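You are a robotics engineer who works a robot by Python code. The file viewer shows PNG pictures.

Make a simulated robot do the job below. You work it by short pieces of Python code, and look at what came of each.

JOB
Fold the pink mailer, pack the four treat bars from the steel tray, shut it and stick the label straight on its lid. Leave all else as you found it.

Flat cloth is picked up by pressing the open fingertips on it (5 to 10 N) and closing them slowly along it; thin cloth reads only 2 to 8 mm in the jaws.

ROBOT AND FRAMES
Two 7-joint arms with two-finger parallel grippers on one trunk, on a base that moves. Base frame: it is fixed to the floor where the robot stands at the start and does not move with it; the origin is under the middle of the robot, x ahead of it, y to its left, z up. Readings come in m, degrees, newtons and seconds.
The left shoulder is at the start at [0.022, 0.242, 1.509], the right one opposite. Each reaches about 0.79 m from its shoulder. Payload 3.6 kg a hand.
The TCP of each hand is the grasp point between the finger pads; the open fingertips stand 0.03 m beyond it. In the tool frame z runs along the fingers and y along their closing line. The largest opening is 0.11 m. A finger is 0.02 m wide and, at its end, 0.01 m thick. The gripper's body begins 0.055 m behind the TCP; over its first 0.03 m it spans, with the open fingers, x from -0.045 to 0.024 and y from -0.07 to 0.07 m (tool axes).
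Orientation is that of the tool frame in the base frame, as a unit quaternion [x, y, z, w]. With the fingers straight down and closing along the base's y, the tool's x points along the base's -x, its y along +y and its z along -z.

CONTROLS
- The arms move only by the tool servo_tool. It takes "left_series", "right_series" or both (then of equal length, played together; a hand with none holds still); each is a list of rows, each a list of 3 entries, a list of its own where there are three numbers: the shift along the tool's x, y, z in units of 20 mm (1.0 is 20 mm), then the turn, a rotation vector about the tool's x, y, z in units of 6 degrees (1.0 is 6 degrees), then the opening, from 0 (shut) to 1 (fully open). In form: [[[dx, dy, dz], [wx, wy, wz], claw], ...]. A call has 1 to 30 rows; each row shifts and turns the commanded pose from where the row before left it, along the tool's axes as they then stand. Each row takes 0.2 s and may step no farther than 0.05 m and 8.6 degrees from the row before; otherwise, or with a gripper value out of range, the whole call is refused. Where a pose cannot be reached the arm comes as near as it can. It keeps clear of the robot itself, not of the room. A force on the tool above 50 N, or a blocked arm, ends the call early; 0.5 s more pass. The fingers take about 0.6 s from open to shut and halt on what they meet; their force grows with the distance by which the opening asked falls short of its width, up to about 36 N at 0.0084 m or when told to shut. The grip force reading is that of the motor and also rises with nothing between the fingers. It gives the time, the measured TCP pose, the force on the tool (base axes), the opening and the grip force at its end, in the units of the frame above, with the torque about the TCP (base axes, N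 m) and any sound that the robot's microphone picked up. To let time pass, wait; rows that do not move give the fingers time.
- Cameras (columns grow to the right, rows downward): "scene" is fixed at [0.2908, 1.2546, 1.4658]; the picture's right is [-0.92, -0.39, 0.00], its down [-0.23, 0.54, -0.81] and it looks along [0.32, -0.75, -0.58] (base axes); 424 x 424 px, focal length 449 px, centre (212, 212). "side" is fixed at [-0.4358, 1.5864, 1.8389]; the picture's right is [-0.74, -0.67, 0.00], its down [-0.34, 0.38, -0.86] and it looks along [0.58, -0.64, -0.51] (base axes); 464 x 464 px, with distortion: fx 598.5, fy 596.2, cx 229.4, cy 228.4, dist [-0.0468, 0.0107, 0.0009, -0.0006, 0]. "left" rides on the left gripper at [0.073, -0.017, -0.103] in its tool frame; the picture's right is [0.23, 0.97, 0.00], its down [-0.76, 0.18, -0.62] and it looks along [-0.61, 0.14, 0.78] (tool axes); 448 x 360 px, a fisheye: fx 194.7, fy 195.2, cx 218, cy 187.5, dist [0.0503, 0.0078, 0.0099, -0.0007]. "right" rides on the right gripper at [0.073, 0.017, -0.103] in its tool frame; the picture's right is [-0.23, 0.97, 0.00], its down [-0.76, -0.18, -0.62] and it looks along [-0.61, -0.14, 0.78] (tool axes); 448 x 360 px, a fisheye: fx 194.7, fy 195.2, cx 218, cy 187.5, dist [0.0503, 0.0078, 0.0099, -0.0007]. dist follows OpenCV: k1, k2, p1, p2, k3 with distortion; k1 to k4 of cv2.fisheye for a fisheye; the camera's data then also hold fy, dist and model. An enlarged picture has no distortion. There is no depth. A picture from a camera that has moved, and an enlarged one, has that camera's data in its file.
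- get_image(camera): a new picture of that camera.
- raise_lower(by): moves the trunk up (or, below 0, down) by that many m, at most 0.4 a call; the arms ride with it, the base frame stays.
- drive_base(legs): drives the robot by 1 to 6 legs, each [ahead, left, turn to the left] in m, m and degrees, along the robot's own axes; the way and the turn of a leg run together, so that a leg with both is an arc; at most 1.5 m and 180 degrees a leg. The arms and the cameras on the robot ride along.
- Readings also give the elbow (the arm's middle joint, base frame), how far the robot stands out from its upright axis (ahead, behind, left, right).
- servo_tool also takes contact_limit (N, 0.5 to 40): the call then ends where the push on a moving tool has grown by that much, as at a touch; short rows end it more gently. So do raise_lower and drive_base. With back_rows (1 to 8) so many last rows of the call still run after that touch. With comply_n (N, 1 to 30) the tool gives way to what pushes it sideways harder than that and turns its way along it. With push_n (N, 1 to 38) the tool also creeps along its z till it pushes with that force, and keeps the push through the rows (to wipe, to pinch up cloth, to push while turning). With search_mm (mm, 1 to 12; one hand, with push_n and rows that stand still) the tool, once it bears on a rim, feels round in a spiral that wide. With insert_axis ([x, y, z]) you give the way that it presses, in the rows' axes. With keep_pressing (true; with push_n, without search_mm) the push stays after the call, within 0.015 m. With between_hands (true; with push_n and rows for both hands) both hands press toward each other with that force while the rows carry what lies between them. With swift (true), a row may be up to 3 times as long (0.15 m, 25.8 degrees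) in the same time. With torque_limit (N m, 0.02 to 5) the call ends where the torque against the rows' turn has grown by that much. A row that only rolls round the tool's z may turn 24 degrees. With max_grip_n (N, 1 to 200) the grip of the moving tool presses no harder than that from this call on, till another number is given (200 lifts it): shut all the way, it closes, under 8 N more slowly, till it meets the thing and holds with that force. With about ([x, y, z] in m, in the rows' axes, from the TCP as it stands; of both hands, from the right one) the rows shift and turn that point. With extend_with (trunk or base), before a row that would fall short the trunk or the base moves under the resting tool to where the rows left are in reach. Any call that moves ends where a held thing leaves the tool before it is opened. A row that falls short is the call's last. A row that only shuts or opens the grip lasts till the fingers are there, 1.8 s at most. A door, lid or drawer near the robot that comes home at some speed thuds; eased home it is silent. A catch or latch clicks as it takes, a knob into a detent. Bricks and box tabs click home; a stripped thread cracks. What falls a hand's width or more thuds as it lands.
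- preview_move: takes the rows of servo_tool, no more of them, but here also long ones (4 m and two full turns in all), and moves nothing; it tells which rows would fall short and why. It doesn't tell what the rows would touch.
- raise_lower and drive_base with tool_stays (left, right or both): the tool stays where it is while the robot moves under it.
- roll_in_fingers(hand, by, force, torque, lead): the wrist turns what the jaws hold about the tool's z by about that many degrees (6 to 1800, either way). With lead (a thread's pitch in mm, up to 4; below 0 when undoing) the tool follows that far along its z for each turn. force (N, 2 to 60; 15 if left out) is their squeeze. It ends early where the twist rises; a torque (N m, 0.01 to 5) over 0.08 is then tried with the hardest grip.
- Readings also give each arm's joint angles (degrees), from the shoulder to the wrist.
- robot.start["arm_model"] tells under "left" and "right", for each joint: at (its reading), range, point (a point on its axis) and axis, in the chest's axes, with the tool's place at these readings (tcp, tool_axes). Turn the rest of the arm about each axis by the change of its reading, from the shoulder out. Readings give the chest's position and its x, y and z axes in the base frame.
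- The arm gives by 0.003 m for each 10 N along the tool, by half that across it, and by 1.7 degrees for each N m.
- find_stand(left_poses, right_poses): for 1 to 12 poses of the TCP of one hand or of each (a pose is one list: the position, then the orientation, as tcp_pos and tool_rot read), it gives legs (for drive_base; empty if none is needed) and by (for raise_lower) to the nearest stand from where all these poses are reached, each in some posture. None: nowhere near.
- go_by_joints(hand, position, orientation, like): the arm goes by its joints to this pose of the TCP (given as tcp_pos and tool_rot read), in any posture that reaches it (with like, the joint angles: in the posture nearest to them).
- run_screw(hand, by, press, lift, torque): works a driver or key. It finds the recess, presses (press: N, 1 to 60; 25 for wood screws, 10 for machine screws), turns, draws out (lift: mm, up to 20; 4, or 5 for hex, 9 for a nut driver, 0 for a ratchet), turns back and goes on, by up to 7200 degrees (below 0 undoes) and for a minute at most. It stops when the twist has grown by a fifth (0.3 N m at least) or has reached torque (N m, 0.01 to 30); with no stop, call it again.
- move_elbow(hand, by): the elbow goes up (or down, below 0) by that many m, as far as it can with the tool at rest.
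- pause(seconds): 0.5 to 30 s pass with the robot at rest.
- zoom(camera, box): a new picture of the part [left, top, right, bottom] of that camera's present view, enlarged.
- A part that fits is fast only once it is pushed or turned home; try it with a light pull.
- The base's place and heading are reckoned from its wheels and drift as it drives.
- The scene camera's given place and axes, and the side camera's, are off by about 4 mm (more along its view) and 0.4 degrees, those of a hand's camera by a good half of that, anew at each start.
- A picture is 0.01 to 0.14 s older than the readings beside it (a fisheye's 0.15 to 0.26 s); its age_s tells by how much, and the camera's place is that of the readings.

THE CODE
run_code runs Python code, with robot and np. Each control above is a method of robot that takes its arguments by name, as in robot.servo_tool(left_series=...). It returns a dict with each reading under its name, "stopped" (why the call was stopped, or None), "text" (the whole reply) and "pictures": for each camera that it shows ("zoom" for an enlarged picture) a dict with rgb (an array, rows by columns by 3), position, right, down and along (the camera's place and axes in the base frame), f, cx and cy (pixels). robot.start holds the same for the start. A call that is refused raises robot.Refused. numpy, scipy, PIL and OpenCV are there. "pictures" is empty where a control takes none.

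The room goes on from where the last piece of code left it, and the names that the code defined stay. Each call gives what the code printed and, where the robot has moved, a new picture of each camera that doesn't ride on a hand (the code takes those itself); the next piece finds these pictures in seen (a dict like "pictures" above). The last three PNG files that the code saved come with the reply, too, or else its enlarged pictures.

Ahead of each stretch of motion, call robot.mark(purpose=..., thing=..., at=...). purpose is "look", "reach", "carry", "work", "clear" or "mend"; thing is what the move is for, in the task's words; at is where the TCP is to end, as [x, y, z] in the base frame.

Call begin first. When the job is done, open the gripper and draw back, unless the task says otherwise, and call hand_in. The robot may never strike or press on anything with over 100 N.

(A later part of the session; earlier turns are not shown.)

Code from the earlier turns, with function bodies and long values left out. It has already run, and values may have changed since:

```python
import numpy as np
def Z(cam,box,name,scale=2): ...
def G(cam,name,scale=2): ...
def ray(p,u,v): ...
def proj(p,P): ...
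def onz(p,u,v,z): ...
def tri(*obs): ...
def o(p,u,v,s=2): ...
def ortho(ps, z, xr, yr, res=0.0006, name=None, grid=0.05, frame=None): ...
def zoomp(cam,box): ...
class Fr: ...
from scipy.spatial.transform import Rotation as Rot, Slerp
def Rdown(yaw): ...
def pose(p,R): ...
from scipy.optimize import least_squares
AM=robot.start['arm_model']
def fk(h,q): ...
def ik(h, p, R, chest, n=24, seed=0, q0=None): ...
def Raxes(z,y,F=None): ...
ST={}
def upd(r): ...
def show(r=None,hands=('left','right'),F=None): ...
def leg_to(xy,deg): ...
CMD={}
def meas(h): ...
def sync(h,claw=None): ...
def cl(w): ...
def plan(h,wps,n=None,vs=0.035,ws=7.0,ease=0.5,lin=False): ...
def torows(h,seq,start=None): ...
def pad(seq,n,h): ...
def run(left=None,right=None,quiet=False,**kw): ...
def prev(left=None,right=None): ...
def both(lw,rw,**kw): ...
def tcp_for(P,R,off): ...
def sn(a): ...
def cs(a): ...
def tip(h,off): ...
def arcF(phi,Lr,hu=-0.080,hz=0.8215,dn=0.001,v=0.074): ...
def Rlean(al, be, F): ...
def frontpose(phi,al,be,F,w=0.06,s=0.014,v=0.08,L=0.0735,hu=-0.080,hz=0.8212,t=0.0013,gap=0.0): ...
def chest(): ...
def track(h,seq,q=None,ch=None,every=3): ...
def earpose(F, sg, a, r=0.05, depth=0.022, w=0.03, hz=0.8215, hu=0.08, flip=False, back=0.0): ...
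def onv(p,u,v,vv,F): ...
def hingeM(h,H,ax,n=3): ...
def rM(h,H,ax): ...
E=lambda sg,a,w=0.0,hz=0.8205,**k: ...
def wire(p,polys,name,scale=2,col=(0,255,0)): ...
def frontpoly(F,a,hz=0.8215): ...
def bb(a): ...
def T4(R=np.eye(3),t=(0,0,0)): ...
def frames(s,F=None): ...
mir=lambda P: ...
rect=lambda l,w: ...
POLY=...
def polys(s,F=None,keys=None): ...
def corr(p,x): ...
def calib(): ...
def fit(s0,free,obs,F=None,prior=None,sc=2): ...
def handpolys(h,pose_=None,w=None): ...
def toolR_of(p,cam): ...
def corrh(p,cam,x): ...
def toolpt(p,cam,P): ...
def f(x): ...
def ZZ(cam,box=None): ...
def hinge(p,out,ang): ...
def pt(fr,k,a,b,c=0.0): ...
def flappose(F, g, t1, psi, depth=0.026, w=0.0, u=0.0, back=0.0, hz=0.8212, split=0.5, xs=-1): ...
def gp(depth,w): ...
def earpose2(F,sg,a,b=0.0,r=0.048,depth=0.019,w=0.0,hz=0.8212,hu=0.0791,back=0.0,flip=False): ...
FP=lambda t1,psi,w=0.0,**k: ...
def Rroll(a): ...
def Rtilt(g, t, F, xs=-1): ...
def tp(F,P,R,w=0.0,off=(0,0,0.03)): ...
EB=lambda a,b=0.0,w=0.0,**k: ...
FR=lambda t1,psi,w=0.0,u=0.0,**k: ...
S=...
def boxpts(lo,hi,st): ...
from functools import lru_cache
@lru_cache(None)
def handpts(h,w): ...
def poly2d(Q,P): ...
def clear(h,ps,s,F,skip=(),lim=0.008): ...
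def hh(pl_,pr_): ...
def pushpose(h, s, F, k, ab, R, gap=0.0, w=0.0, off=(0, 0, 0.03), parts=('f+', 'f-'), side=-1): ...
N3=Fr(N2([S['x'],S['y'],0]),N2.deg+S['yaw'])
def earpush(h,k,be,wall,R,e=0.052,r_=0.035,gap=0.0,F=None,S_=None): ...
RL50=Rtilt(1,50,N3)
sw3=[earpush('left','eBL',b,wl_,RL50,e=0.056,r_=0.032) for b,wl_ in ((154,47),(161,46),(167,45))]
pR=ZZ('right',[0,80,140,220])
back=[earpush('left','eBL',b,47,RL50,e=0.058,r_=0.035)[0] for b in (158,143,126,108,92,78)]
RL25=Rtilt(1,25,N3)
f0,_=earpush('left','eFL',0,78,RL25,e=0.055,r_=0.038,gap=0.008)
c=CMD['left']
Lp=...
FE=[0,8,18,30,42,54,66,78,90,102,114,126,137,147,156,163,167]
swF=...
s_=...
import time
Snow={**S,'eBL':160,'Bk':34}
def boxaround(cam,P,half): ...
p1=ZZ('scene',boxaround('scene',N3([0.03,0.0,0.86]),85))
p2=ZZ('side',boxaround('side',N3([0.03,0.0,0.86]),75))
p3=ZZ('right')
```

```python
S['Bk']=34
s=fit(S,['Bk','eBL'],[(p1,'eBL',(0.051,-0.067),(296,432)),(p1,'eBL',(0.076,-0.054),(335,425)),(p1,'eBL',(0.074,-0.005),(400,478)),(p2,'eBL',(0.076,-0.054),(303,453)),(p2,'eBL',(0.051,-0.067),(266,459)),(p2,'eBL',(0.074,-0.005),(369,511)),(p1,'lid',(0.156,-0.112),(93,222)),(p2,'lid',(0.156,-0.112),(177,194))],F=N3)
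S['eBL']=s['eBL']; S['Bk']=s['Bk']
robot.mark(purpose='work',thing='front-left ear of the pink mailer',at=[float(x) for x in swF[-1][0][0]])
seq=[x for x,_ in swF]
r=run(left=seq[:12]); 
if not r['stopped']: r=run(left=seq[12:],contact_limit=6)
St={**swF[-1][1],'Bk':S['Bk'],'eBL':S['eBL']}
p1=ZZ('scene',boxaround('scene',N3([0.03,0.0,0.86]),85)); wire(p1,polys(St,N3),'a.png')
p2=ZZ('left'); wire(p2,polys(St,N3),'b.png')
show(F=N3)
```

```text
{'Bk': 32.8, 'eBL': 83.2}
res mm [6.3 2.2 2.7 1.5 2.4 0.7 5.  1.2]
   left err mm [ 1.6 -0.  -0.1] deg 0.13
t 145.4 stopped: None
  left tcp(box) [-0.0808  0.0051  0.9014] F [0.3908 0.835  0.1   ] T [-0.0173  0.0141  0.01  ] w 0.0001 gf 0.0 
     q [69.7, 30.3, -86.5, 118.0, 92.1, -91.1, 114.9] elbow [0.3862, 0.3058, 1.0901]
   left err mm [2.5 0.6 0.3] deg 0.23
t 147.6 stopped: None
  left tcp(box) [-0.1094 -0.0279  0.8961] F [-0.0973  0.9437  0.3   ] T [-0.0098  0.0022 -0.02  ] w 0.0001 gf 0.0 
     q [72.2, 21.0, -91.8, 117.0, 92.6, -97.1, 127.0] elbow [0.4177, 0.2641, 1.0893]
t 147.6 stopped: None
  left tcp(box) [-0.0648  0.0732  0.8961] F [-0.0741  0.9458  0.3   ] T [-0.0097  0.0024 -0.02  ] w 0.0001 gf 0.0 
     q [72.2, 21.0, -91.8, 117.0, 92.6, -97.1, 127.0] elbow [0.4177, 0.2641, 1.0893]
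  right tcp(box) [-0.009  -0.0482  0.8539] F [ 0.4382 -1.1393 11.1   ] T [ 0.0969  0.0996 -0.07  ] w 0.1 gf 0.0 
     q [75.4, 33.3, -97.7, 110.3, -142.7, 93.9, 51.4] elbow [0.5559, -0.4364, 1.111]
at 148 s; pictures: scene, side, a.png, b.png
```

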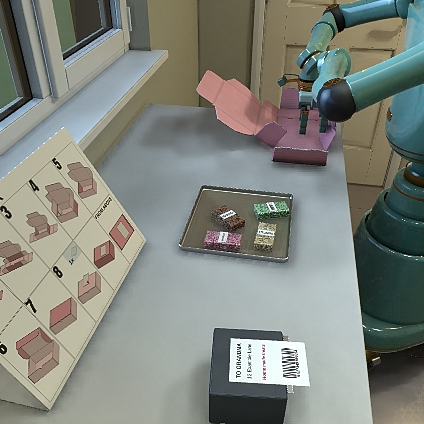

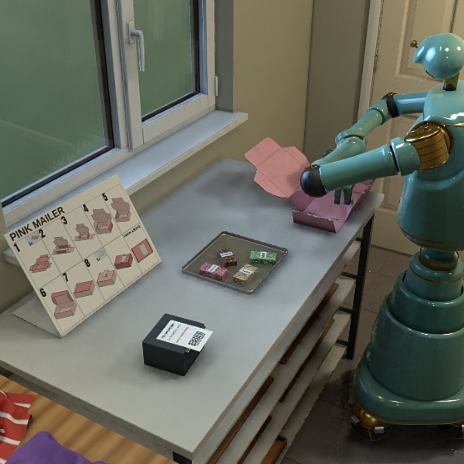

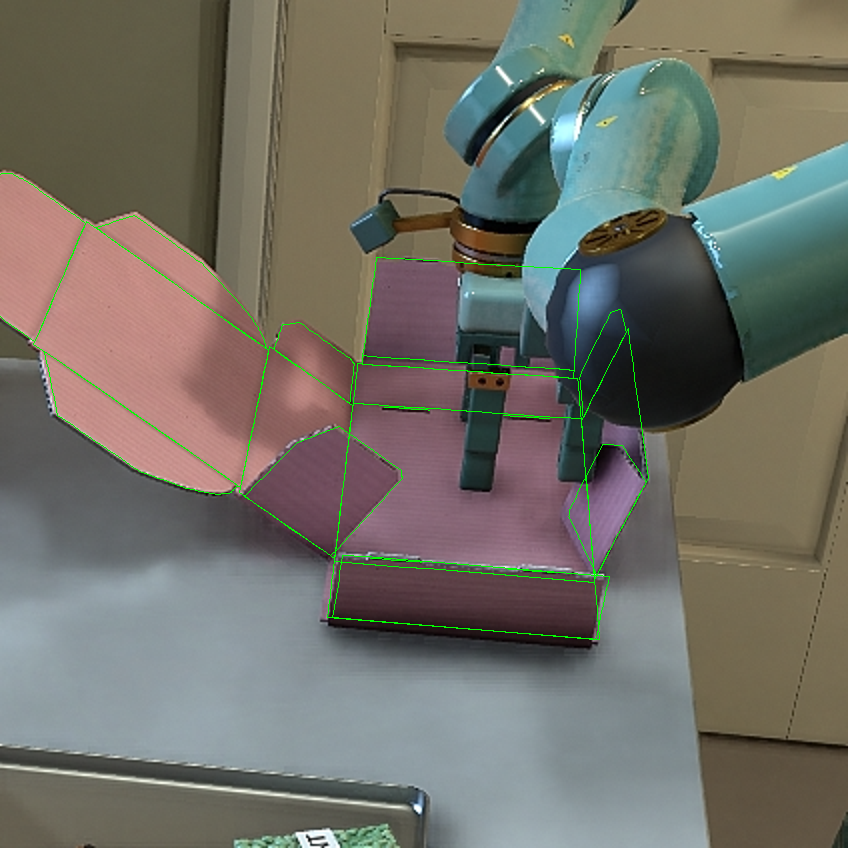

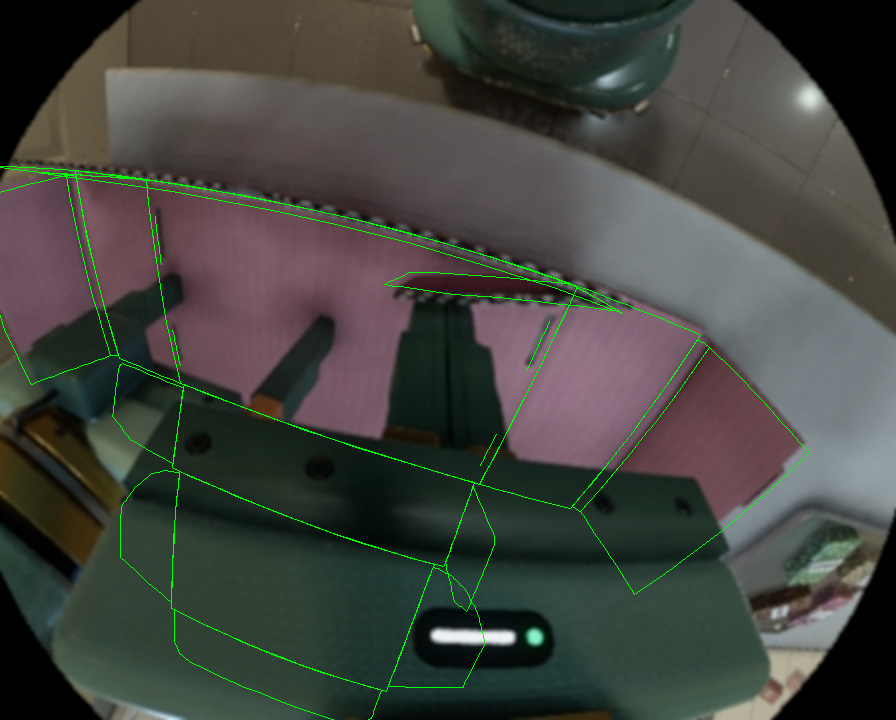

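```python
S['eFL']=86; S['Bk']=33; S['F']=77
def Rlean(a,t=0,g=1,F=None,xs=-1,yaw=0):
    # fingers down; wrist leaning toward the robot by a, outward (side g) by t; x along xs*u
    F=F or N3
    R0=Raxes([0,0,-1],np.cross([0,0,-1],[xs,0,0]))
    R=Rot.from_euler('y',-a,degrees=True)*Rot.from_euler('x',-g*t,degrees=True)*Rot.from_euler('z',yaw,degrees=True)*R0
    return Rot.from_matrix(F.R)*R
print(Rlean(20,0).as_matrix()[:,2]@N3.R, Rlean(0,20).as_matrix()[:,2]@N3.R)
def earJ(bk,a,w,e=0.055,r_=0.040,v=0.1187,back=0.0,below=0.018,F=None):
    F=F or N3
    P=[0.0791+r_*cs(bk)-e*sn(bk),v,0.8213+r_*sn(bk)+e*cs(bk)]
    return tp(F,P,Rlean(a,F=F),w,off=(0,0,0.03-below+back))
wps=[tp(N3,(-0.045,0.082,0.882),Rlean(0,10)),tp(N3,(-0.015,0.100,0.915),Rlean(-3,7),0.012),tp(N3,(0.05,0.119,0.932),Rlean(-12,2),0.04),earJ(33,-15,0.04,v=0.123,back=0.045),earJ(33,-15,0.04,v=0.122)]
LpJ=plan('left',wps,vs=0.028)
pr=[*meas('right'),cl(0.1)]
for i,x in enumerate(LpJ): print(i,N3.inv(x[0]+x[1].apply([0,0,.03])).round(3),round(x[2]*.11,3),clear('left',x,{**S,'eFL':150 if i<2 else 100},N3),hh(x,pr))
pull=[(earJ(b,a,0),b) for b,a in zip([35,39,44,50,56,62,67,71,74,76],[-15,-15,-15,-14.5,-14,-13,-11.5,-10,-8.5,-7.5])]
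for x,b in pull+[(earJ(91,7.5,0),91)]: print(b,[c for c in clear('left',[x[0],x[1],cl(0.003)],{**S,'Bk':b,'eBL':90},N3,skip=('eBL',),lim=0.012)],hh(x,pr),clear('right',pr,{**S,'Bk':b},N3,skip=('base',),lim=0.015)[2:])
prev(left=LpJ+[x for x,_ in pull])
q=track('left',LpJ+[x for x,_ in pull])
```

```text
[ 0.342   0.     -0.9397] [-0.     -0.342  -0.9397]
0 [-0.057  0.074  0.873] 0.0 [('f+', 'eFL', 0.0), ('f-', 'eFL', 0.0)] 0.023
1 [-0.044  0.083  0.883] 0.0 [] 0.034
2 [-0.03   0.092  0.9  ] 0.006 [('f+', 'eFL', 4.3)] 0.048
3 [-0.014  0.1    0.915] 0.012 [] 0.057
4 [0.008 0.109 0.924] 0.023 [] 0.062
5 [0.034 0.116 0.93 ] 0.033 [] 0.072
6 [0.059 0.12  0.931] 0.04 [] 0.086
7 [0.086 0.123 0.921] 0.04 [] 0.096
8 [0.089 0.123 0.907] 0.04 [] 0.096
9 [0.086 0.123 0.888] 0.04 [] 0.091
10 [0.078 0.122 0.872] 0.04 [] 0.083
35 [] 0.079 [('f-', 'table', 4.0)]
39 [] 0.075 [('f-', 'table', 4.0)]
44 [] 0.071 [('f-', 'table', 4.0)]
50 [] 0.066 [('f-', 'table', 4.0)]
56 [] 0.062 [('f-', 'table', 4.0)]
62 [] 0.058 [('f-', 'table', 4.0)]
67 [] 0.055 [('f-', 'table', 4.0)]
71 [] 0.053 [('f-', 'table', 4.0)]
74 [] 0.052 [('f-', 'table', 4.0)]
76 [] 0.052 [('f-', 'table', 4.0)]
91 [] 0.046 [('f-', 'table', 4.0), ('cam', 'lid', 0.0)]
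preview left 21 every row is in reach
0 [ 73.  22. -91. 117.  94. -97. 126.] res 0.000 elbow [-0.06  0.39  1.1 ]
3 [  81.   25.  -88.  111.  110. -102.  119.] res 0.000 elbow [-0.05  0.4   1.14]
6 [  85.   18.  -87.   85.  128. -112.  105.] res 0.000 elbow [-0.04  0.37  1.16]
9 [  81.   13.  -87.   70.  126. -113.   96.] res 0.000 elbow [-0.04  0.34  1.13]
12 [  79.   14.  -87.   73.  123. -111.   97.] res 0.000 elbow [-0.04  0.35  1.12]
15 [  78.   16.  -88.   80.  121. -109.  100.] res 0.000 elbow [-0.04  0.36  1.12]
18 [  77.   18.  -89.   88.  114. -106.  104.] res 0.000 elbow [-0.05  0.37  1.11]
20 [  76.   19.  -89.   91.  111. -104.  106.] res 0.000 elbow [-0.05  0.38  1.11]
at 148 s; pictures: scene, side
```

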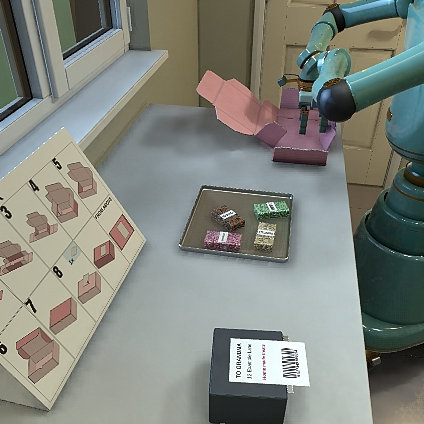

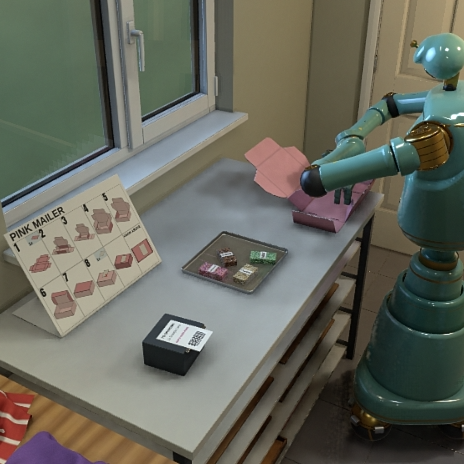

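```python
Sup={**S,'Bk':91.5,'eBL':90}
Lh=earJ(91.5,8,0.0024)
def Rr_(a,t,yaw=0): return Rlean(a,t,g=-1,yaw=yaw)
# front-right ear
swFR=[earpush('right','eFR',be,wl,Rr_(0,t),S_=Sup) for be,wl,t in zip([0,8,18,30,42,54,66,78,90,102,114,126,137,147,156,163,168],[77,79,81,82,82,82,81,80,79,78,77,76,75,74,74,73,73],np.linspace(22,8,17))]
for x,s in swFR: print(s['eFR'],N3.inv(x[0]+x[1].apply([0,0,.03])).round(3),clear('right',x,s,N3,skip=('eFR',)))
Sup2={**Sup,'eFR':86}
bes=[0,8,18,30,42,54,66,78,90,102,114,126,137,147,156,163,168]
swBR=[earpush('right','eBR',be,91.5,Rr_(a,t),e=0.054,r_=0.042,S_=Sup2) for be,a,t in zip(bes,np.interp(bes,[0,30,90,168],[0,3,14,25]),np.interp(bes,[0,40,90,168],[55,52,38,20]))]
for x,s in swBR: print(s['eBR'],N3.inv(x[0]+x[1].apply([0,0,.03])).round(3),clear('right',x,s,N3,skip=('eBR',),lim=0.014),hh(Lh,x))
ch=chest()
for x in (swFR[0][0],swFR[-1][0],swBR[0][0],swBR[8][0],swBR[-1][0]):
    sol=ik('right',x[0],x[1],ch,n=6,q0=[75,33,-98,110,-143,94,-122])
    print([(a.round(0).tolist(),round(c)) for a,b,c in sol[:1]])
print(AM['right']['range'])
```

```text
0 [-0.105 -0.17   0.851] []
8 [-0.096 -0.172  0.853] []
18 [-0.085 -0.173  0.855] []
30 [-0.072 -0.171  0.857] []
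42 [-0.062 -0.168  0.859] []
54 [-0.052 -0.161  0.86 ] []
66 [-0.044 -0.153  0.862] []
78 [-0.038 -0.142  0.864] []
90 [-0.035 -0.13   0.865] []
102 [-0.035 -0.12   0.866] []
114 [-0.036 -0.11   0.867] []
126 [-0.039 -0.1    0.867] []
137 [-0.044 -0.091  0.867] []
147 [-0.05  -0.083  0.866] []
156 [-0.057 -0.077  0.864] []
163 [-0.063 -0.073  0.862] []
168 [-0.068 -0.071  0.861] []
0 [ 0.089 -0.172  0.863] [('f-', 'R3', 6.6)] 0.238
8 [ 0.082 -0.173  0.863] [('f-', 'R3', 1.7)] 0.238
18 [ 0.073 -0.173  0.863] [('f-', 'R3', 2.1)] 0.237
30 [ 0.063 -0.171  0.862] [('f-', 'R3', 3.8)] 0.234
42 [ 0.052 -0.167  0.862] [('f-', 'R3', 6.4), ('body', 'R3', 13.4)] 0.23
54 [ 0.042 -0.161  0.862] [('body', 'R3', 9.3)] 0.223
66 [ 0.034 -0.151  0.862] [('body', 'R3', 4.2)] 0.214
78 [ 0.028 -0.14   0.862] [('body', 'R3', 0.0)] 0.202
90 [ 0.025 -0.128  0.861] [('body', 'R3', 7.3)] 0.19
102 [ 0.024 -0.118  0.861] [] 0.181
114 [ 0.024 -0.108  0.861] [] 0.166
126 [ 0.027 -0.098  0.861] [] 0.15
137 [ 0.032 -0.089  0.862] [] 0.136
147 [ 0.038 -0.081  0.862] [] 0.125
156 [ 0.045 -0.075  0.862] [] 0.115
163 [ 0.052 -0.071  0.862] [] 0.108
168 [ 0.056 -0.069  0.862] [('f+', 'Bk', 11.3), ('f-', 'Bk', 9.9)] 0.104
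[([79.0, 77.0, -108.0, 132.0, -120.0, 57.0, -142.0], 12)]
[([85.0, 46.0, -107.0, 129.0, -135.0, 80.0, -117.0], 15)]
[]
[([89.0, 64.0, -118.0, 112.0, -83.0, 29.0, -166.0], 6)]
[([82.0, 50.0, -106.0, 120.0, -150.0, 54.0, -113.0], 14)]
[[-66.0, 170.0], [-23.0, 147.0], [-147.0, 147.0], [2.0, 144.0], [-164.0, 164.0], [-164.0, 164.0], [-172.0, 172.0]]
at 148 s; pictures: none, as the robot has not moved
```

```python
@lru_cache(None)
def hp_all(h,w):
    P=np.vstack(list(handpts(h,w).values())); return P[::2]
def mind(h,ps,s,F,skip=(),cap=0.03):
    p,R,c_=ps; fr=frames(s,F); W=R.apply(hp_all(h,round(c_*0.11,3)))+p; best=(cap,None)
    for k,Pl in POLY.items():
        if k in skip: continue
        Q=(W-fr[k][:3,3])@fr[k][:3,:3]; m=np.abs(Q[:,2])<best[0]+0.002
        if not m.any(): continue
        d=np.hypot(poly2d(Q[m,:2],Pl),np.maximum(np.abs(Q[m,2])-0.0012,0)).min()
        if d<best[0]: best=(float(d),k)
    return best
def Rroll(a,t,ro,g=-1): return Rlean(a,t,g=g)*Rot.from_euler('z',ro,degrees=True)
# roll 0: x=-u ; which way is x at +90?
print(Rroll(0,0,90).as_matrix()[:,0]@N3.R)
def ik1(h,p,R,q0,ch):
    cp,cR=ch; pl_=cR.T@(np.array(p)-cp); Rl=cR.T@R.as_matrix(); lo,hi=np.array(AM[h]['range']).T; q0=np.array(q0,float)
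    def f(x):
        a,b,_=fk(h,x); return np.r_[(a-pl_)*5,Rot.from_matrix(b.T@Rl).as_rotvec(),(x-q0)*1e-4]
    s=least_squares(f,np.clip(q0,lo+.01,hi-.01),bounds=(lo,hi),x_scale=50,max_nfev=40)
    return s.x,np.linalg.norm(s.fun[:6]),min((s.x-lo).min(),(hi-s.x).min())
t0=time.time()
for be in (0,40,80,125,168):
    print('beta',be)
    for ro in (0,30,60,90,120,150,180,-30):
        best=[]
        for a in (0,10,20,30,40):
            for t in (5,15,25,35,45,55):
                try: x,s=earpush('right','eBR',be,91.5,Rroll(a,t,ro),e=0.054,r_=0.044,S_=Sup2)
                except Exception: continue
                d=mind('right',x,s,N3,skip=('eBR','Bk') if be>150 else ('eBR',))
                best.append((round(d[0]*1000),a,t,d[1]))
        best.sort(key=lambda z:-z[0]); print('  roll',ro,[b for b in best[:7] if b[0]>=7])
print(time.time()-t0)
```

```text
[-0.  1.  0.]
beta 0
  roll 0 [(16, 0, 45, 'R3'), (13, 10, 45, 'R3'), (11, 20, 45, 'R3'), (8, 30, 45, 'R3'), (8, 40, 25, 'R3'), (7, 0, 55, 'R3')]
  roll 30 [(22, 0, 45, 'R3'), (18, 0, 35, 'dR'), (18, 10, 45, 'R3'), (14, 20, 45, 'R3'), (11, 0, 55, 'R3'), (10, 30, 45, 'R3'), (9, 0, 25, 'dR')]
  roll 60 [(18, 0, 45, 'R3'), (18, 10, 45, 'R3'), (18, 20, 35, 'R3'), (13, 0, 55, 'R3'), (12, 20, 45, 'R3'), (11, 10, 55, 'R3'), (10, 10, 35, 'dR')]
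  roll 90 [(20, 0, 45, 'R3'), (17, 10, 45, 'R3'), (13, 0, 25, 'dR'), (13, 0, 35, 'dR'), (12, 20, 45, 'R3'), (10, 0, 55, 'R3'), (9, 30, 25, 'dR')]
  roll 120 [(25, 0, 45, 'R3'), (23, 10, 45, 'R3'), (19, 10, 35, 'dR'), (19, 20, 35, 'dR'), (18, 20, 45, 'R3'), (16, 0, 55, 'R3'), (15, 0, 35, 'dR')]
  roll 150 [(20, 30, 35, 'R3'), (18, 0, 45, 'dR'), (17, 10, 45, 'dR'), (17, 20, 45, 'R3'), (15, 0, 55, 'R3'), (14, 40, 25, 'dR'), (12, 10, 55, 'R3')]
  roll 180 [(16, 0, 45, 'R3'), (13, 10, 45, 'R3'), (11, 20, 45, 'R3'), (11, 40, 35, 'R3'), (10, 40, 25, 'dR'), (7, 0, 55, 'R3')]
  roll -30 [(21, 30, 35, 'R3'), (18, 0, 45, 'dR'), (17, 10, 45, 'dR'), (16, 20, 45, 'R3'), (15, 0, 55, 'R3'), (15, 40, 35, 'R3'), (12, 30, 45, 'R3')]
beta 40
  roll 0 [(29, 30, 15, 'dR'), (27, 40, 5, 'R3'), (25, 20, 25, 'dR'), (25, 30, 5, 'dR'), (23, 20, 35, 'R3'), (23, 30, 25, 'R3'), (20, 40, 15, 'R3')]
  roll 30 [(19, 30, 15, 'R3'), (18, 40, 5, 'R3'), (17, 30, 5, 'dR'), (14, 0, 45, 'R3'), (14, 10, 45, 'R3'), (14, 20, 35, 'dR'), (13, 20, 45, 'R3')]
  roll 60 [(18, 40, 5, 'R3'), (15, 0, 45, 'R3'), (15, 20, 35, 'R3'), (13, 10, 45, 'R3'), (12, 30, 15, 'dR'), (11, 30, 25, 'R3'), (10, 0, 35, 'dR')]
  roll 90 [(21, 40, 5, 'dR'), (17, 10, 45, 'R3'), (15, 0, 45, 'dR'), (14, 20, 35, 'R3'), (13, 40, 15, 'R3'), (11, 30, 25, 'R3'), (10, 10, 35, 'dR')]
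  roll 120 [(26, 40, 15, 'R3'), (23, 40, 5, 'eFR'), (22, 30, 25, 'dR'), (22, 30, 35, 'R3'), (20, 40, 25, 'R3'), (18, 0, 35, 'dR'), (16, 10, 45, 'R3')]
  roll 150 [(24, 10, 35, 'R3'), (22, 20, 35, 'R3'), (22, 40, 15, 'dR'), (21, 10, 25, 'dR'), (19, 0, 35, 'dR'), (19, 30, 35, 'R3'), (18, 40, 25, 'R3')]
  roll 180 [(29, 20, 25, 'dR'), (29, 30, 15, 'R3'), (27, 20, 15, 'dR'), (23, 20, 35, 'R3'), (23, 30, 25, 'R3'), (20, 40, 5, 'dR'), (20, 40, 15, 'R3')]
  roll -30 [(29, 30, 15, 'R3'), (26, 20, 25, 'dR'), (26, 30, 25, 'R3'), (24, 10, 35, 'R3'), (23, 20, 35, 'R3'), (23, 30, 5, 'dR'), (20, 30, 35, 'R3')]
beta 80
  roll 0 [(26, 20, 15, 'eFR'), (24, 20, 5, 'eFR'), (22, 20, 25, 'R3'), (20, 10, 5, 'dR'), (20, 10, 15, 'dR'), (20, 10, 25, 'dR'), (20, 30, 15, 'eFR')]
  roll 30 [(30, 20, 5, None), (30, 20, 15, None), (28, 30, 15, 'eFR'), (25, 20, 25, 'R3'), (24, 30, 5, 'eFR'), (21, 40, 15, 'eFR'), (17, 30, 25, 'R3')]
  roll 60 [(26, 30, 15, 'eFR'), (24, 40, 15, 'R3'), (21, 30, 5, 'eFR'), (19, 20, 5, 'dR'), (18, 20, 15, 'dR'), (18, 40, 5, 'eFR'), (17, 20, 25, 'dR')]
  roll 90 [(23, 30, 25, 'eFR'), (21, 20, 5, 'eFR'), (21, 20, 15, 'dR'), (21, 20, 35, 'dR'), (21, 40, 25, 'eFR'), (20, 20, 25, 'dR'), (20, 30, 15, 'eFR')]
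  roll 120 [(26, 30, 25, 'eFR'), (23, 30, 15, 'eFR'), (22, 40, 25, 'eFR'), (20, 30, 35, 'R3'), (19, 20, 25, 'dR'), (19, 20, 35, 'dR'), (19, 30, 5, 'eFR')]
  roll 150 [(23, 40, 25, 'eFR'), (19, 30, 15, 'dR'), (18, 30, 25, 'dR'), (17, 30, 5, 'eFR'), (14, 30, 35, 'R3'), (14, 40, 15, 'eFR'), (13, 0, 35, 'dR')]
  roll 180 [(19, 30, 15, 'dR'), (18, 10, 25, 'dR'), (18, 20, 25, 'dR'), (17, 0, 25, 'dR'), (17, 0, 35, 'R3'), (17, 30, 5, 'eFR'), (15, 30, 25, 'R3')]
  roll -30 [(27, 20, 25, 'eFR'), (25, 20, 15, 'eFR'), (25, 30, 25, 'eFR'), (22, 20, 5, 'eFR'), (22, 30, 15, 'eFR'), (19, 40, 25, 'R3'), (17, 10, 5, 'dR')]
beta 125
  roll 0 [(23, 20, 5, 'eFR'), (23, 20, 25, 'eFR'), (23, 20, 35, 'eFR'), (22, 10, 5, 'dR'), (22, 20, 15, 'eFR'), (21, 10, 15, 'dR'), (19, 10, 25, 'dR')]
  roll 30 [(22, 20, 5, 'eFR'), (20, 20, 35, 'eFR'), (19, 20, 15, 'eFR'), (18, 20, 25, 'eFR'), (17, 30, 5, 'eFR'), (16, 20, 45, 'R3'), (15, 30, 35, 'eFR')]
  roll 60 [(20, 20, 5, 'lid'), (19, 20, 15, 'dR'), (17, 20, 25, 'eFR'), (16, 30, 5, 'eFR'), (15, 20, 35, 'dR'), (13, 30, 15, 'eFR'), (13, 30, 45, 'eFR')]
  roll 90 [(19, 20, 5, 'eFR'), (18, 20, 15, 'eFR'), (18, 20, 25, 'dR'), (14, 20, 35, 'dR'), (13, 20, 45, 'dR'), (13, 30, 5, 'eFR'), (12, 30, 45, 'eFR')]
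  roll 120 [(22, 30, 5, 'eFR'), (17, 20, 15, 'dR'), (15, 20, 5, 'lid'), (15, 20, 25, 'dR'), (15, 30, 15, 'eFR'), (14, 30, 45, 'eFR'), (13, 40, 5, 'F')]
  roll 150 [(20, 30, 5, 'lid'), (18, 30, 15, 'eFR'), (14, 30, 25, 'eFR'), (14, 40, 5, 'eFR'), (11, 30, 35, 'eFR'), (11, 40, 15, 'eFR'), (7, 40, 25, 'eFR')]
  roll 180 [(19, 0, 45, 'dR'), (15, 30, 5, 'eFR'), (15, 30, 15, 'eFR'), (14, 10, 45, 'dR'), (13, 20, 45, 'dR'), (11, 30, 25, 'dR'), (11, 30, 45, 'R3')]
  roll -30 [(28, 20, 5, 'eFR'), (25, 20, 15, 'eFR'), (21, 20, 25, 'eFR'), (21, 30, 5, 'eFR'), (19, 20, 35, 'eFR'), (18, 30, 15, 'eFR'), (15, 10, 35, 'dR')]
beta 168
  roll 0 [(23, 30, 5, 'lid'), (22, 30, 15, 'lid'), (21, 30, 25, 'lid'), (18, 30, 35, 'dR'), (16, 40, 45, 'eFR'), (12, 20, 5, 'lid'), (12, 30, 45, 'dR')]
  roll 30 [(20, 30, 5, 'lid'), (16, 30, 35, 'eFR'), (14, 30, 15, 'eFR'), (14, 30, 25, 'eFR'), (14, 40, 45, 'F'), (13, 30, 45, 'dR'), (13, 40, 55, 'R3')]
  roll 60 [(10, 30, 5, 'lid'), (10, 30, 15, 'lid'), (10, 40, 55, 'dR'), (9, 40, 5, 'eFR')]
  roll 90 [(20, 40, 5, 'eFR'), (12, 30, 5, 'lid'), (8, 30, 15, 'dR')]
  roll 120 [(22, 40, 5, 'lid'), (18, 40, 15, 'eFR'), (12, 40, 25, 'eFR'), (11, 30, 5, 'lid'), (9, 30, 15, 'lid')]
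  roll 150 [(20, 40, 5, 'lid'), (18, 40, 15, 'eFR'), (12, 40, 35, 'eFR'), (8, 40, 25, 'eFR')]
  roll 180 [(19, 40, 5, 'dR'), (12, 40, 15, 'dR'), (11, 20, 55, 'dR')]
  roll -30 [(18, 30, 5, 'lid'), (15, 30, 15, 'dR'), (13, 40, 35, 'eFR'), (12, 40, 25, 'eFR'), (10, 30, 25, 'dR'), (8, 40, 5, 'F')]
16.996028184890747
at 148 s; pictures: none, as the robot has not moved
```

```python
def wallpose(g,wc,zc,tau,W,u0=-0.005,lean=0,xs=1,F=None,hz=0.8213):
    # outer pad's tip corner at outward distance wc, height zc over the hinge plane; hand tilted outward by tau, leaning (about its closing axis) toward the robot
    F=F or N3
    R0=Raxes([0,0,-1],np.cross([0,0,-1],[xs,0,0]))
    R=Rot.from_matrix(F.R)*Rot.from_euler('x',-g*tau,degrees=True)*Rot.from_euler('y',-lean,degrees=True)*R0
    sg=np.sign(R.as_matrix()[:,1]@F.R@np.array([0,g,0]))
    return tp(F,(u0,g*wc,hz+zc),R,W,off=(0,sg*W/2,0.03))
def chk(h,seq,q0=None,ch=None):
    q=np.array(ST[h+'_joint angles'] if q0 is None else q0); ch=ch or chest(); out=[]
    for x in seq:
        q,res,mg=ik1(h,x[0],x[1],q,ch); out.append((q.round(0).astype(int).tolist(),round(float(res),3),round(mg)))
    return out
for ro,A,T in((180,[15,22,30,31,39],[45,28,17,12,6]),(150,[28,28,32,32,39],[36,30,20,14,8]),(-30,[28,25,21,22,30],[35,25,20,12,8])):
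    sw=[earpush('right','eBR',be,91.5,Rroll(np.interp(be,[0,40,80,125,168],A),np.interp(be,[0,40,80,125,168],T),ro),e=0.054,r_=0.044,S_=Sup2) for be in bes]
    print(ro,[(round(mind('right',x,s,N3,skip=('eBR','Bk') if s['eBR']>150 else ('eBR',))[0]*1000)) for x,s in sw])
    for o_ in chk('right',[x for x,_ in sw[::4]],q0=[75,33,-98,110,-143,94,51 if ro>90 else -100]): print('   ',o_)
for xs,lean in((1,15),(-1,0),(-1,15)):
    ws_=[wallpose(-1,0.215,-0.005,45,0.11,lean=lean,xs=xs),wallpose(-1,0.16,0.048,45,0.11,lean=lean,xs=xs),wallpose(-1,0.124,0.058,42,0.08,lean=lean,xs=xs),wallpose(-1,0.124,0.02,0,0.01,lean=lean,xs=xs)]
    print(xs,lean)
    for o_ in chk('right',ws_,q0=[75,33,-98,110,-143,94,51 if xs>0 else -122]): print('   ',o_)
    ws_=[wallpose(1,0.215,0.01,45,0.11,lean=lean,xs=xs),wallpose(1,0.16,0.048,45,0.11,lean=lean,xs=xs),wallpose(1,0.124,0.058,42,0.08,lean=lean,xs=xs),wallpose(1,0.124,0.02,0,0.01,lean=lean,xs=xs)]
    for o_ in chk('left',ws_,q0=[72,21,-92,117,92,-97,127 if xs<0 else -50]): print('  L',o_)
```

```text
180 [12, 14, 11, 23, 26, 24, 22, 18, 14, 12, 12, 15, 20, 22, 20, 18, 16]
    ([48, 58, -58, 89, -86, 63, -18], 0.0, 55)
    ([41, 65, -57, 114, -122, 55, 18], 0.0, 30)
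    ([37, 60, -60, 129, -164, 70, 42], 0.0, 0)
    ([96, 46, -125, 127, -164, 63, 83], 0.098, 0)
    ([114, 17, -147, 123, -164, 61, 116], 0.141, 0)
150 [20, 17, 17, 21, 16, 17, 17, 23, 14, 5, 9, 17, 25, 22, 20, 19, 17]
    ([53, 63, -69, 99, -95, 41, -32], 0.0, 45)
    ([47, 69, -68, 116, -121, 41, -6], 0.0, 28)
    ([41, 64, -66, 129, -162, 60, 17], 0.0, 2)
    ([87, 51, -115, 127, -164, 63, 45], 0.102, 0)
    ([110, 26, -141, 123, -164, 61, 76], 0.155, 0)
-30 [19, 19, 19, 25, 30, 30, 30, 27, 18, 12, 16, 25, 29, 25, 23, 20, 18]
    ([109, 52, -147, 100, -164, -11, -94], 0.024, 0)
    ([113, 57, -147, 117, -134, 17, -138], 0.0, 0)
    ([110, 52, -141, 124, -146, 36, -128], 0.0, 6)
    ([106, 40, -135, 126, -157, 54, -117], 0.0, 7)
    ([105, 32, -135, 123, -164, 61, -111], 0.006, 0)
1 15
    ([47, 76, -75, 112, -76, 35, 1], 0.0, 32)
    ([53, 75, -74, 123, -96, 38, 28], 0.0, 21)
    ([55, 70, -74, 126, -112, 42, 42], 0.0, 18)
    ([72, 49, -97, 126, -161, 92, 55], 0.0, 3)
  L ([56, 61, -85, 124, 67, -34, -99], 0.0, 20)
  L ([59, 53, -82, 128, 63, -47, -82], 0.0, 16)
  L ([60, 46, -82, 127, 61, -55, -74], 0.0, 17)
  L ([77, 22, -102, 115, 81, -100, -49], 0.0, 29)
-1 0
    ([49, 70, -70, 108, -90, 57, -172], 0.141, 0)
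    ([54, 67, -68, 112, -88, 63, -172], 0.0, 0)
    ([56, 63, -70, 115, -96, 63, -162], 0.0, 10)
    ([74, 46, -93, 115, -141, 95, -138], 0.0, 23)
  L ([47, 55, -65, 114, 105, -58, 58], 0.0, 30)
  L ([53, 48, -67, 118, 99, -62, 74], 0.0, 26)
  L ([56, 42, -70, 117, 94, -65, 82], 0.0, 27)
  L ([75, 22, -94, 105, 98, -101, 117], 0.0, 39)
-1 15
    ([25, 73, -49, 113, -90, 42, -172], 0.03, 0)
    ([31, 71, -48, 123, -103, 47, -154], 0.0, 18)
    ([34, 66, -50, 126, -117, 53, -144], 0.0, 18)
    ([65, 50, -89, 126, -164, 96, -131], 0.0, 0)
  L ([56, 61, -85, 124, 67, -34, 81], 0.0, 20)
  L ([59, 53, -81, 128, 63, -47, 98], 0.0, 16)
  L ([60, 46, -82, 127, 61, -55, 106], 0.0, 17)
  L ([77, 22, -101, 115, 81, -101, 131], 0.0, 29)
at 148 s; pictures: none, as the robot has not moved
```

```python
t0=time.time()
BE=[0,25,50,75,100,125,150,172]; tab={}
for be in BE:
    for ro in (150,180,210):
        for a in (0,10,20,30):
            for t in (25,33,41,49,57):
                for e,r_ in((0.052,0.051),):
                    try: x,s=earpush('right','eBR',be,91.5,Rroll(a,t,ro),e=e,r_=r_,S_=Sup2)
                    except Exception: continue
                    d=mind('right',x,s,N3,skip=('eBR','Bk') if be>140 else ('eBR',),cap=0.02)
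                    tab[be,ro,a,t]=d
    print(be,sorted([(round(v[0]*1000),k[1:],v[1]) for k,v in tab.items() if k[0]==be and v[0]>0.011 and k[1]==180],key=lambda z:-z[0]))
    print('   ',sorted([(round(v[0]*1000),k[1:],v[1]) for k,v in tab.items() if k[0]==be and v[0]>0.014 and k[1]!=180],key=lambda z:-z[0])[:12])
print(time.time()-t0)
```

```text
0 [(18, (180, 0, 49), 'R3'), (15, (180, 10, 49), 'R3'), (13, (180, 20, 49), 'R3'), (13, (180, 30, 41), 'dR')]
    [(20, (150, 0, 49), None), (20, (150, 10, 49), None), (20, (150, 20, 41), None), (20, (150, 30, 41), None), (20, (210, 0, 41), None), (20, (210, 0, 49), None), (19, (210, 10, 49), 'R3'), (18, (150, 0, 57), 'R3'), (18, (150, 30, 33), 'dR'), (17, (150, 20, 49), 'R3'), (17, (210, 20, 49), 'R3'), (15, (150, 10, 57), 'R3')]
25 [(20, (180, 20, 41), 'R3'), (20, (180, 30, 25), None), (20, (180, 30, 33), None), (17, (180, 20, 33), 'dR'), (16, (180, 0, 49), 'R3'), (16, (180, 30, 41), 'R3'), (14, (180, 10, 49), 'R3'), (14, (180, 20, 25), 'dR'), (11, (180, 20, 49), 'R3')]
    [(20, (150, 10, 33), None), (20, (150, 10, 41), 'R3'), (20, (150, 20, 33), None), (20, (150, 30, 33), None), (20, (210, 20, 41), None), (19, (150, 20, 25), 'dR'), (19, (150, 20, 41), 'R3'), (17, (150, 30, 41), 'R3'), (15, (150, 0, 41), 'dR'), (15, (150, 30, 25), 'dR'), (15, (210, 30, 33), 'R3')]
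50 [(20, (180, 10, 33), 'dR'), (20, (180, 10, 41), None), (20, (180, 20, 25), None), (20, (180, 20, 33), None), (20, (180, 20, 41), None), (20, (180, 30, 25), None), (20, (180, 30, 33), None), (19, (180, 10, 25), 'dR'), (18, (180, 10, 49), 'R3'), (16, (180, 0, 49), 'dR'), (16, (180, 30, 41), 'R3'), (15, (180, 20, 49), 'R3'), (11, (180, 0, 57), 'R3'), (11, (180, 30, 49), 'R3')]
    [(20, (150, 0, 33), 'dR'), (20, (150, 0, 41), None), (20, (150, 10, 33), None), (20, (150, 10, 41), None), (20, (150, 20, 41), None), (20, (150, 30, 25), 'dR'), (20, (150, 30, 33), None), (20, (150, 30, 41), None), (18, (210, 0, 49), 'dR'), (17, (150, 0, 49), 'R3'), (17, (150, 20, 33), 'dR'), (16, (150, 10, 49), 'R3')]
75 [(20, (180, 10, 25), None), (20, (180, 10, 33), None), (20, (180, 20, 25), None), (20, (180, 30, 25), None), (18, (180, 0, 33), 'dR'), (17, (180, 20, 33), 'R3'), (16, (180, 0, 41), 'R3'), (15, (180, 0, 25), 'dR'), (12, (180, 10, 41), 'R3')]
    [(20, (150, 30, 25), 'dR'), (20, (150, 30, 33), None), (20, (210, 20, 25), None), (20, (210, 30, 25), None), (18, (210, 20, 33), 'R3'), (16, (150, 10, 41), 'R3'), (15, (150, 0, 41), 'R3'), (15, (150, 20, 41), 'dR'), (15, (150, 30, 41), 'R3'), (14, (150, 0, 33), 'dR')]
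100 [(19, (180, 0, 33), 'dR'), (18, (180, 0, 41), 'R3'), (18, (180, 30, 25), 'eFR'), (18, (180, 30, 33), 'eFR'), (16, (180, 10, 41), 'R3'), (15, (180, 10, 33), 'dR'), (15, (180, 20, 33), 'dR'), (12, (180, 20, 41), 'R3'), (11, (180, 0, 25), 'dR')]
    [(20, (210, 20, 25), None), (20, (210, 20, 33), None), (20, (210, 30, 25), None), (20, (210, 30, 33), None), (17, (210, 10, 25), 'dR'), (16, (210, 10, 33), 'dR'), (15, (150, 30, 33), 'eFR')]
125 [(19, (180, 0, 49), 'R3'), (16, (180, 10, 49), 'R3'), (14, (180, 0, 41), 'dR'), (12, (180, 20, 49), 'R3')]
    [(20, (210, 20, 33), None), (20, (210, 20, 41), None), (20, (210, 30, 41), None), (18, (210, 20, 25), 'dR'), (17, (210, 30, 33), 'eFR'), (15, (150, 30, 25), 'dR'), (15, (210, 30, 25), 'eFR')]
150 [(11, (180, 10, 49), 'dR')]
    [(20, (210, 30, 41), None), (20, (210, 30, 49), None), (16, (210, 20, 41), 'dR'), (16, (210, 20, 49), 'dR'), (14, (210, 30, 33), 'dR')]
172 []
    []
7.425170183181763
at 148 s; pictures: none, as the robot has not moved
```

```python
def earpushW(h,k,be,wall,R,w,e=0.052,r_=0.045,gap=0.0,S_=None,F=None):
    F=F or N3; s={**(S_ or S),k:be,('Bk' if k[1]=='B' else 'F'):wall}; sg=1 if POLY[k][0][1]>0 else -1
    sy=np.sign(R.as_matrix()[:,1]@F.R[:,0])*(1 if k[1]=='B' else -1)
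    return pushpose(h,s,F,k,(e,sg*r_),R,gap=gap,w=w,off=(0,sy*(w/2+0.005),0.03),parts=('f+' if sy>0 else 'f-',)),s
t0=time.time(); tab={}
for be in BE:
    for ro in (240,270):
        for w in ((0,0.04) if be<110 else (0,0.04,0.08)):
            for a in (0,10,20,30):
                for t in (0,12,24,36,46):
                    try: x,s=earpushW('right','eBR',be,91.5,Rroll(a,t,ro),w,S_=Sup2)
                    except Exception: continue
                    tab[be,ro,w,a,t]=mind('right',x,s,N3,skip=('eBR','Bk') if be>140 else ('eBR',),cap=0.02)
    for ro in (240,270): print(be,ro,sorted([(round(v[0]*1000),k[2:]) for k,v in tab.items() if k[0]==be and v[0]>0.0115 and k[1]==ro],key=lambda z:-z[0])[:16])
print(time.time()-t0)
```

```text
0 240 [(20, (0, 0, 36)), (20, (0, 10, 36)), (15, (0, 20, 36)), (12, (0, 0, 46))]
0 270 [(20, (0, 0, 36)), (20, (0, 0, 46)), (20, (0, 10, 36)), (20, (0.04, 0, 36)), (20, (0.04, 0, 46)), (20, (0.04, 10, 36)), (17, (0, 10, 46)), (14, (0, 20, 36))]
25 240 [(19, (0, 0, 36)), (13, (0, 20, 36)), (12, (0, 0, 46)), (12, (0, 10, 36))]
25 270 [(20, (0, 0, 36)), (20, (0, 0, 46)), (20, (0, 10, 36)), (20, (0.04, 0, 36)), (20, (0.04, 0, 46)), (20, (0.04, 10, 36)), (16, (0, 10, 46)), (16, (0.04, 30, 12)), (15, (0.04, 30, 0)), (13, (0, 20, 36)), (12, (0.04, 20, 24))]
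50 240 [(20, (0, 30, 12)), (19, (0, 30, 0)), (16, (0, 0, 46)), (14, (0.04, 10, 24)), (14, (0.04, 20, 0)), (13, (0.04, 20, 12)), (12, (0, 10, 46)), (12, (0, 20, 24))]
50 270 [(20, (0, 0, 46)), (20, (0, 30, 0)), (20, (0, 30, 12)), (20, (0.04, 0, 46)), (20, (0.04, 10, 36)), (20, (0.04, 20, 0)), (20, (0.04, 20, 12)), (20, (0.04, 20, 24)), (19, (0, 0, 36)), (19, (0.04, 0, 36)), (18, (0, 10, 36)), (18, (0, 30, 24)), (17, (0.04, 30, 0)), (15, (0.04, 30, 12)), (13, (0.04, 30, 24)), (12, (0, 10, 46))]
75 240 [(20, (0, 30, 0)), (20, (0, 30, 12)), (20, (0.04, 10, 24)), (20, (0.04, 20, 0)), (20, (0.04, 20, 12)), (19, (0, 20, 12)), (18, (0, 20, 0)), (18, (0.04, 10, 0)), (18, (0.04, 10, 12)), (18, (0.04, 30, 0)), (17, (0, 20, 24)), (16, (0.04, 0, 36)), (14, (0.04, 30, 12)), (12, (0, 30, 24))]
75 270 [(20, (0, 20, 0)), (20, (0, 20, 12)), (20, (0, 20, 24)), (20, (0, 20, 36)), (20, (0, 30, 12)), (20, (0, 30, 24)), (19, (0, 0, 46)), (16, (0, 10, 46)), (15, (0, 30, 0)), (14, (0, 30, 36))]
100 240 [(15, (0, 20, 36)), (13, (0, 20, 24)), (12, (0, 30, 36))]
100 270 [(15, (0, 20, 46)), (14, (0, 20, 36)), (12, (0, 10, 0)), (12, (0, 20, 0)), (12, (0, 20, 12)), (12, (0, 20, 24)), (12, (0, 30, 46))]
125 240 [(20, (0, 20, 0)), (20, (0, 20, 12)), (18, (0, 30, 0)), (16, (0, 20, 24)), (14, (0, 20, 36)), (13, (0, 30, 12))]
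125 270 [(20, (0, 20, 0)), (16, (0, 20, 12)), (16, (0, 20, 24)), (16, (0, 20, 36)), (16, (0, 30, 0)), (12, (0.04, 10, 0)), (12, (0.04, 20, 0))]
150 240 [(20, (0, 30, 0))]
150 270 [(20, (0, 30, 0)), (20, (0.04, 20, 0)), (20, (0.04, 20, 12)), (20, (0.08, 10, 0)), (20, (0.08, 10, 12)), (19, (0.08, 0, 0)), (17, (0.04, 30, 0)), (17, (0.08, 0, 12)), (15, (0.08, 0, 24)), (14, (0.04, 10, 0)), (13, (0.04, 10, 12)), (12, (0, 20, 0)), (12, (0.08, 20, 0))]
172 240 [(13, (0.04, 30, 0))]
172 270 [(16, (0.04, 30, 0)), (12, (0.08, 20, 0))]
10.441383123397827
at 148 s; pictures: none, as the robot has not moved
```

```python
wps=[tp(N3,(-0.045,0.082,0.882),Rlean(0,10)),tp(N3,(-0.014,0.103,0.909),Rlean(-4,7),0.018),tp(N3,(0.028,0.122,0.906),Rlean(-11,2),0.042),earJ(33,-15,0.034,v=0.1225)]
LpJ=plan('left',wps,vs=0.024)
for i,x in enumerate(LpJ): print(i,N3.inv(x[0]+x[1].apply([0,0,.03])).round(3),round(x[2]*.11,3),clear('left',x,{**S,'eFL':150 if i<2 else 95},N3),hh(x,pr))
robot.mark(purpose='reach',thing='back-left ear of the pink mailer',at=[float(x) for x in LpJ[-1][0]])
r=run(left=LpJ+[LpJ[-1]])
p1=ZZ('scene',boxaround('scene',N3([0.03,0.0,0.86]),85)); wire(p1,polys(S,N3),'a.png')
p2=ZZ('left'); wire(p2,polys(S,N3),'b.png')
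show(F=N3)
```

```text
0 [-0.06   0.073  0.872] 0.0 [('f+', 'eFL', 0.0), ('f-', 'eFL', 0.0)] 0.021
1 [-0.049  0.08   0.879] 0.0 [('f+', 'eFL', 7.5), ('f-', 'eFL', 2.9)] 0.03
2 [-0.037  0.088  0.89 ] 0.005 [] 0.04
3 [-0.025  0.097  0.904] 0.012 [('f+', 'eFL', 7.7)] 0.053
4 [-0.01   0.106  0.909] 0.021 [] 0.06
5 [0.009 0.116 0.908] 0.031 [] 0.065
6 [0.028 0.122 0.906] 0.042 [] 0.067
7 [0.044 0.124 0.901] 0.04 [] 0.069
8 [0.058 0.125 0.891] 0.037 [] 0.073
9 [0.07  0.124 0.88 ] 0.035 [] 0.078
10 [0.078 0.122 0.872] 0.034 [] 0.083
   left err mm [ 1.1 -0.6 -0. ] deg 0.33
t 150.3 stopped: None
  left tcp(box) [0.0411 0.0244 0.9008] F [-0.2276  0.358  -0.3   ] T [-0.0195  0.0043  0.01  ] w 0.0338 gf 0.0 
     q [80.4, 13.3, -88.7, 70.9, 124.2, -109.8, 94.5] elbow [0.4467, 0.2296, 1.1285]
t 150.3 stopped: None
  left tcp(box) [0.0869 0.1219 0.9008] F [-0.2188  0.3635 -0.3   ] T [-0.0194  0.0048  0.01  ] w 0.0338 gf 0.0 
     q [80.4, 13.3, -88.7, 70.9, 124.2, -109.8, 94.5] elbow [0.4467, 0.2296, 1.1285]
  right tcp(box) [-0.0088 -0.049   0.8529] F [-0.4106 -1.2375 10.    ] T [ 0.0751  0.0947 -0.02  ] w 0.1 gf 0.1 
     q [75.4, 33.3, -97.7, 110.3, -142.7, 93.9, 51.4] elbow [0.5559, -0.4364, 1.111]
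at 150 s; pictures: scene, side, a.png, b.png
```

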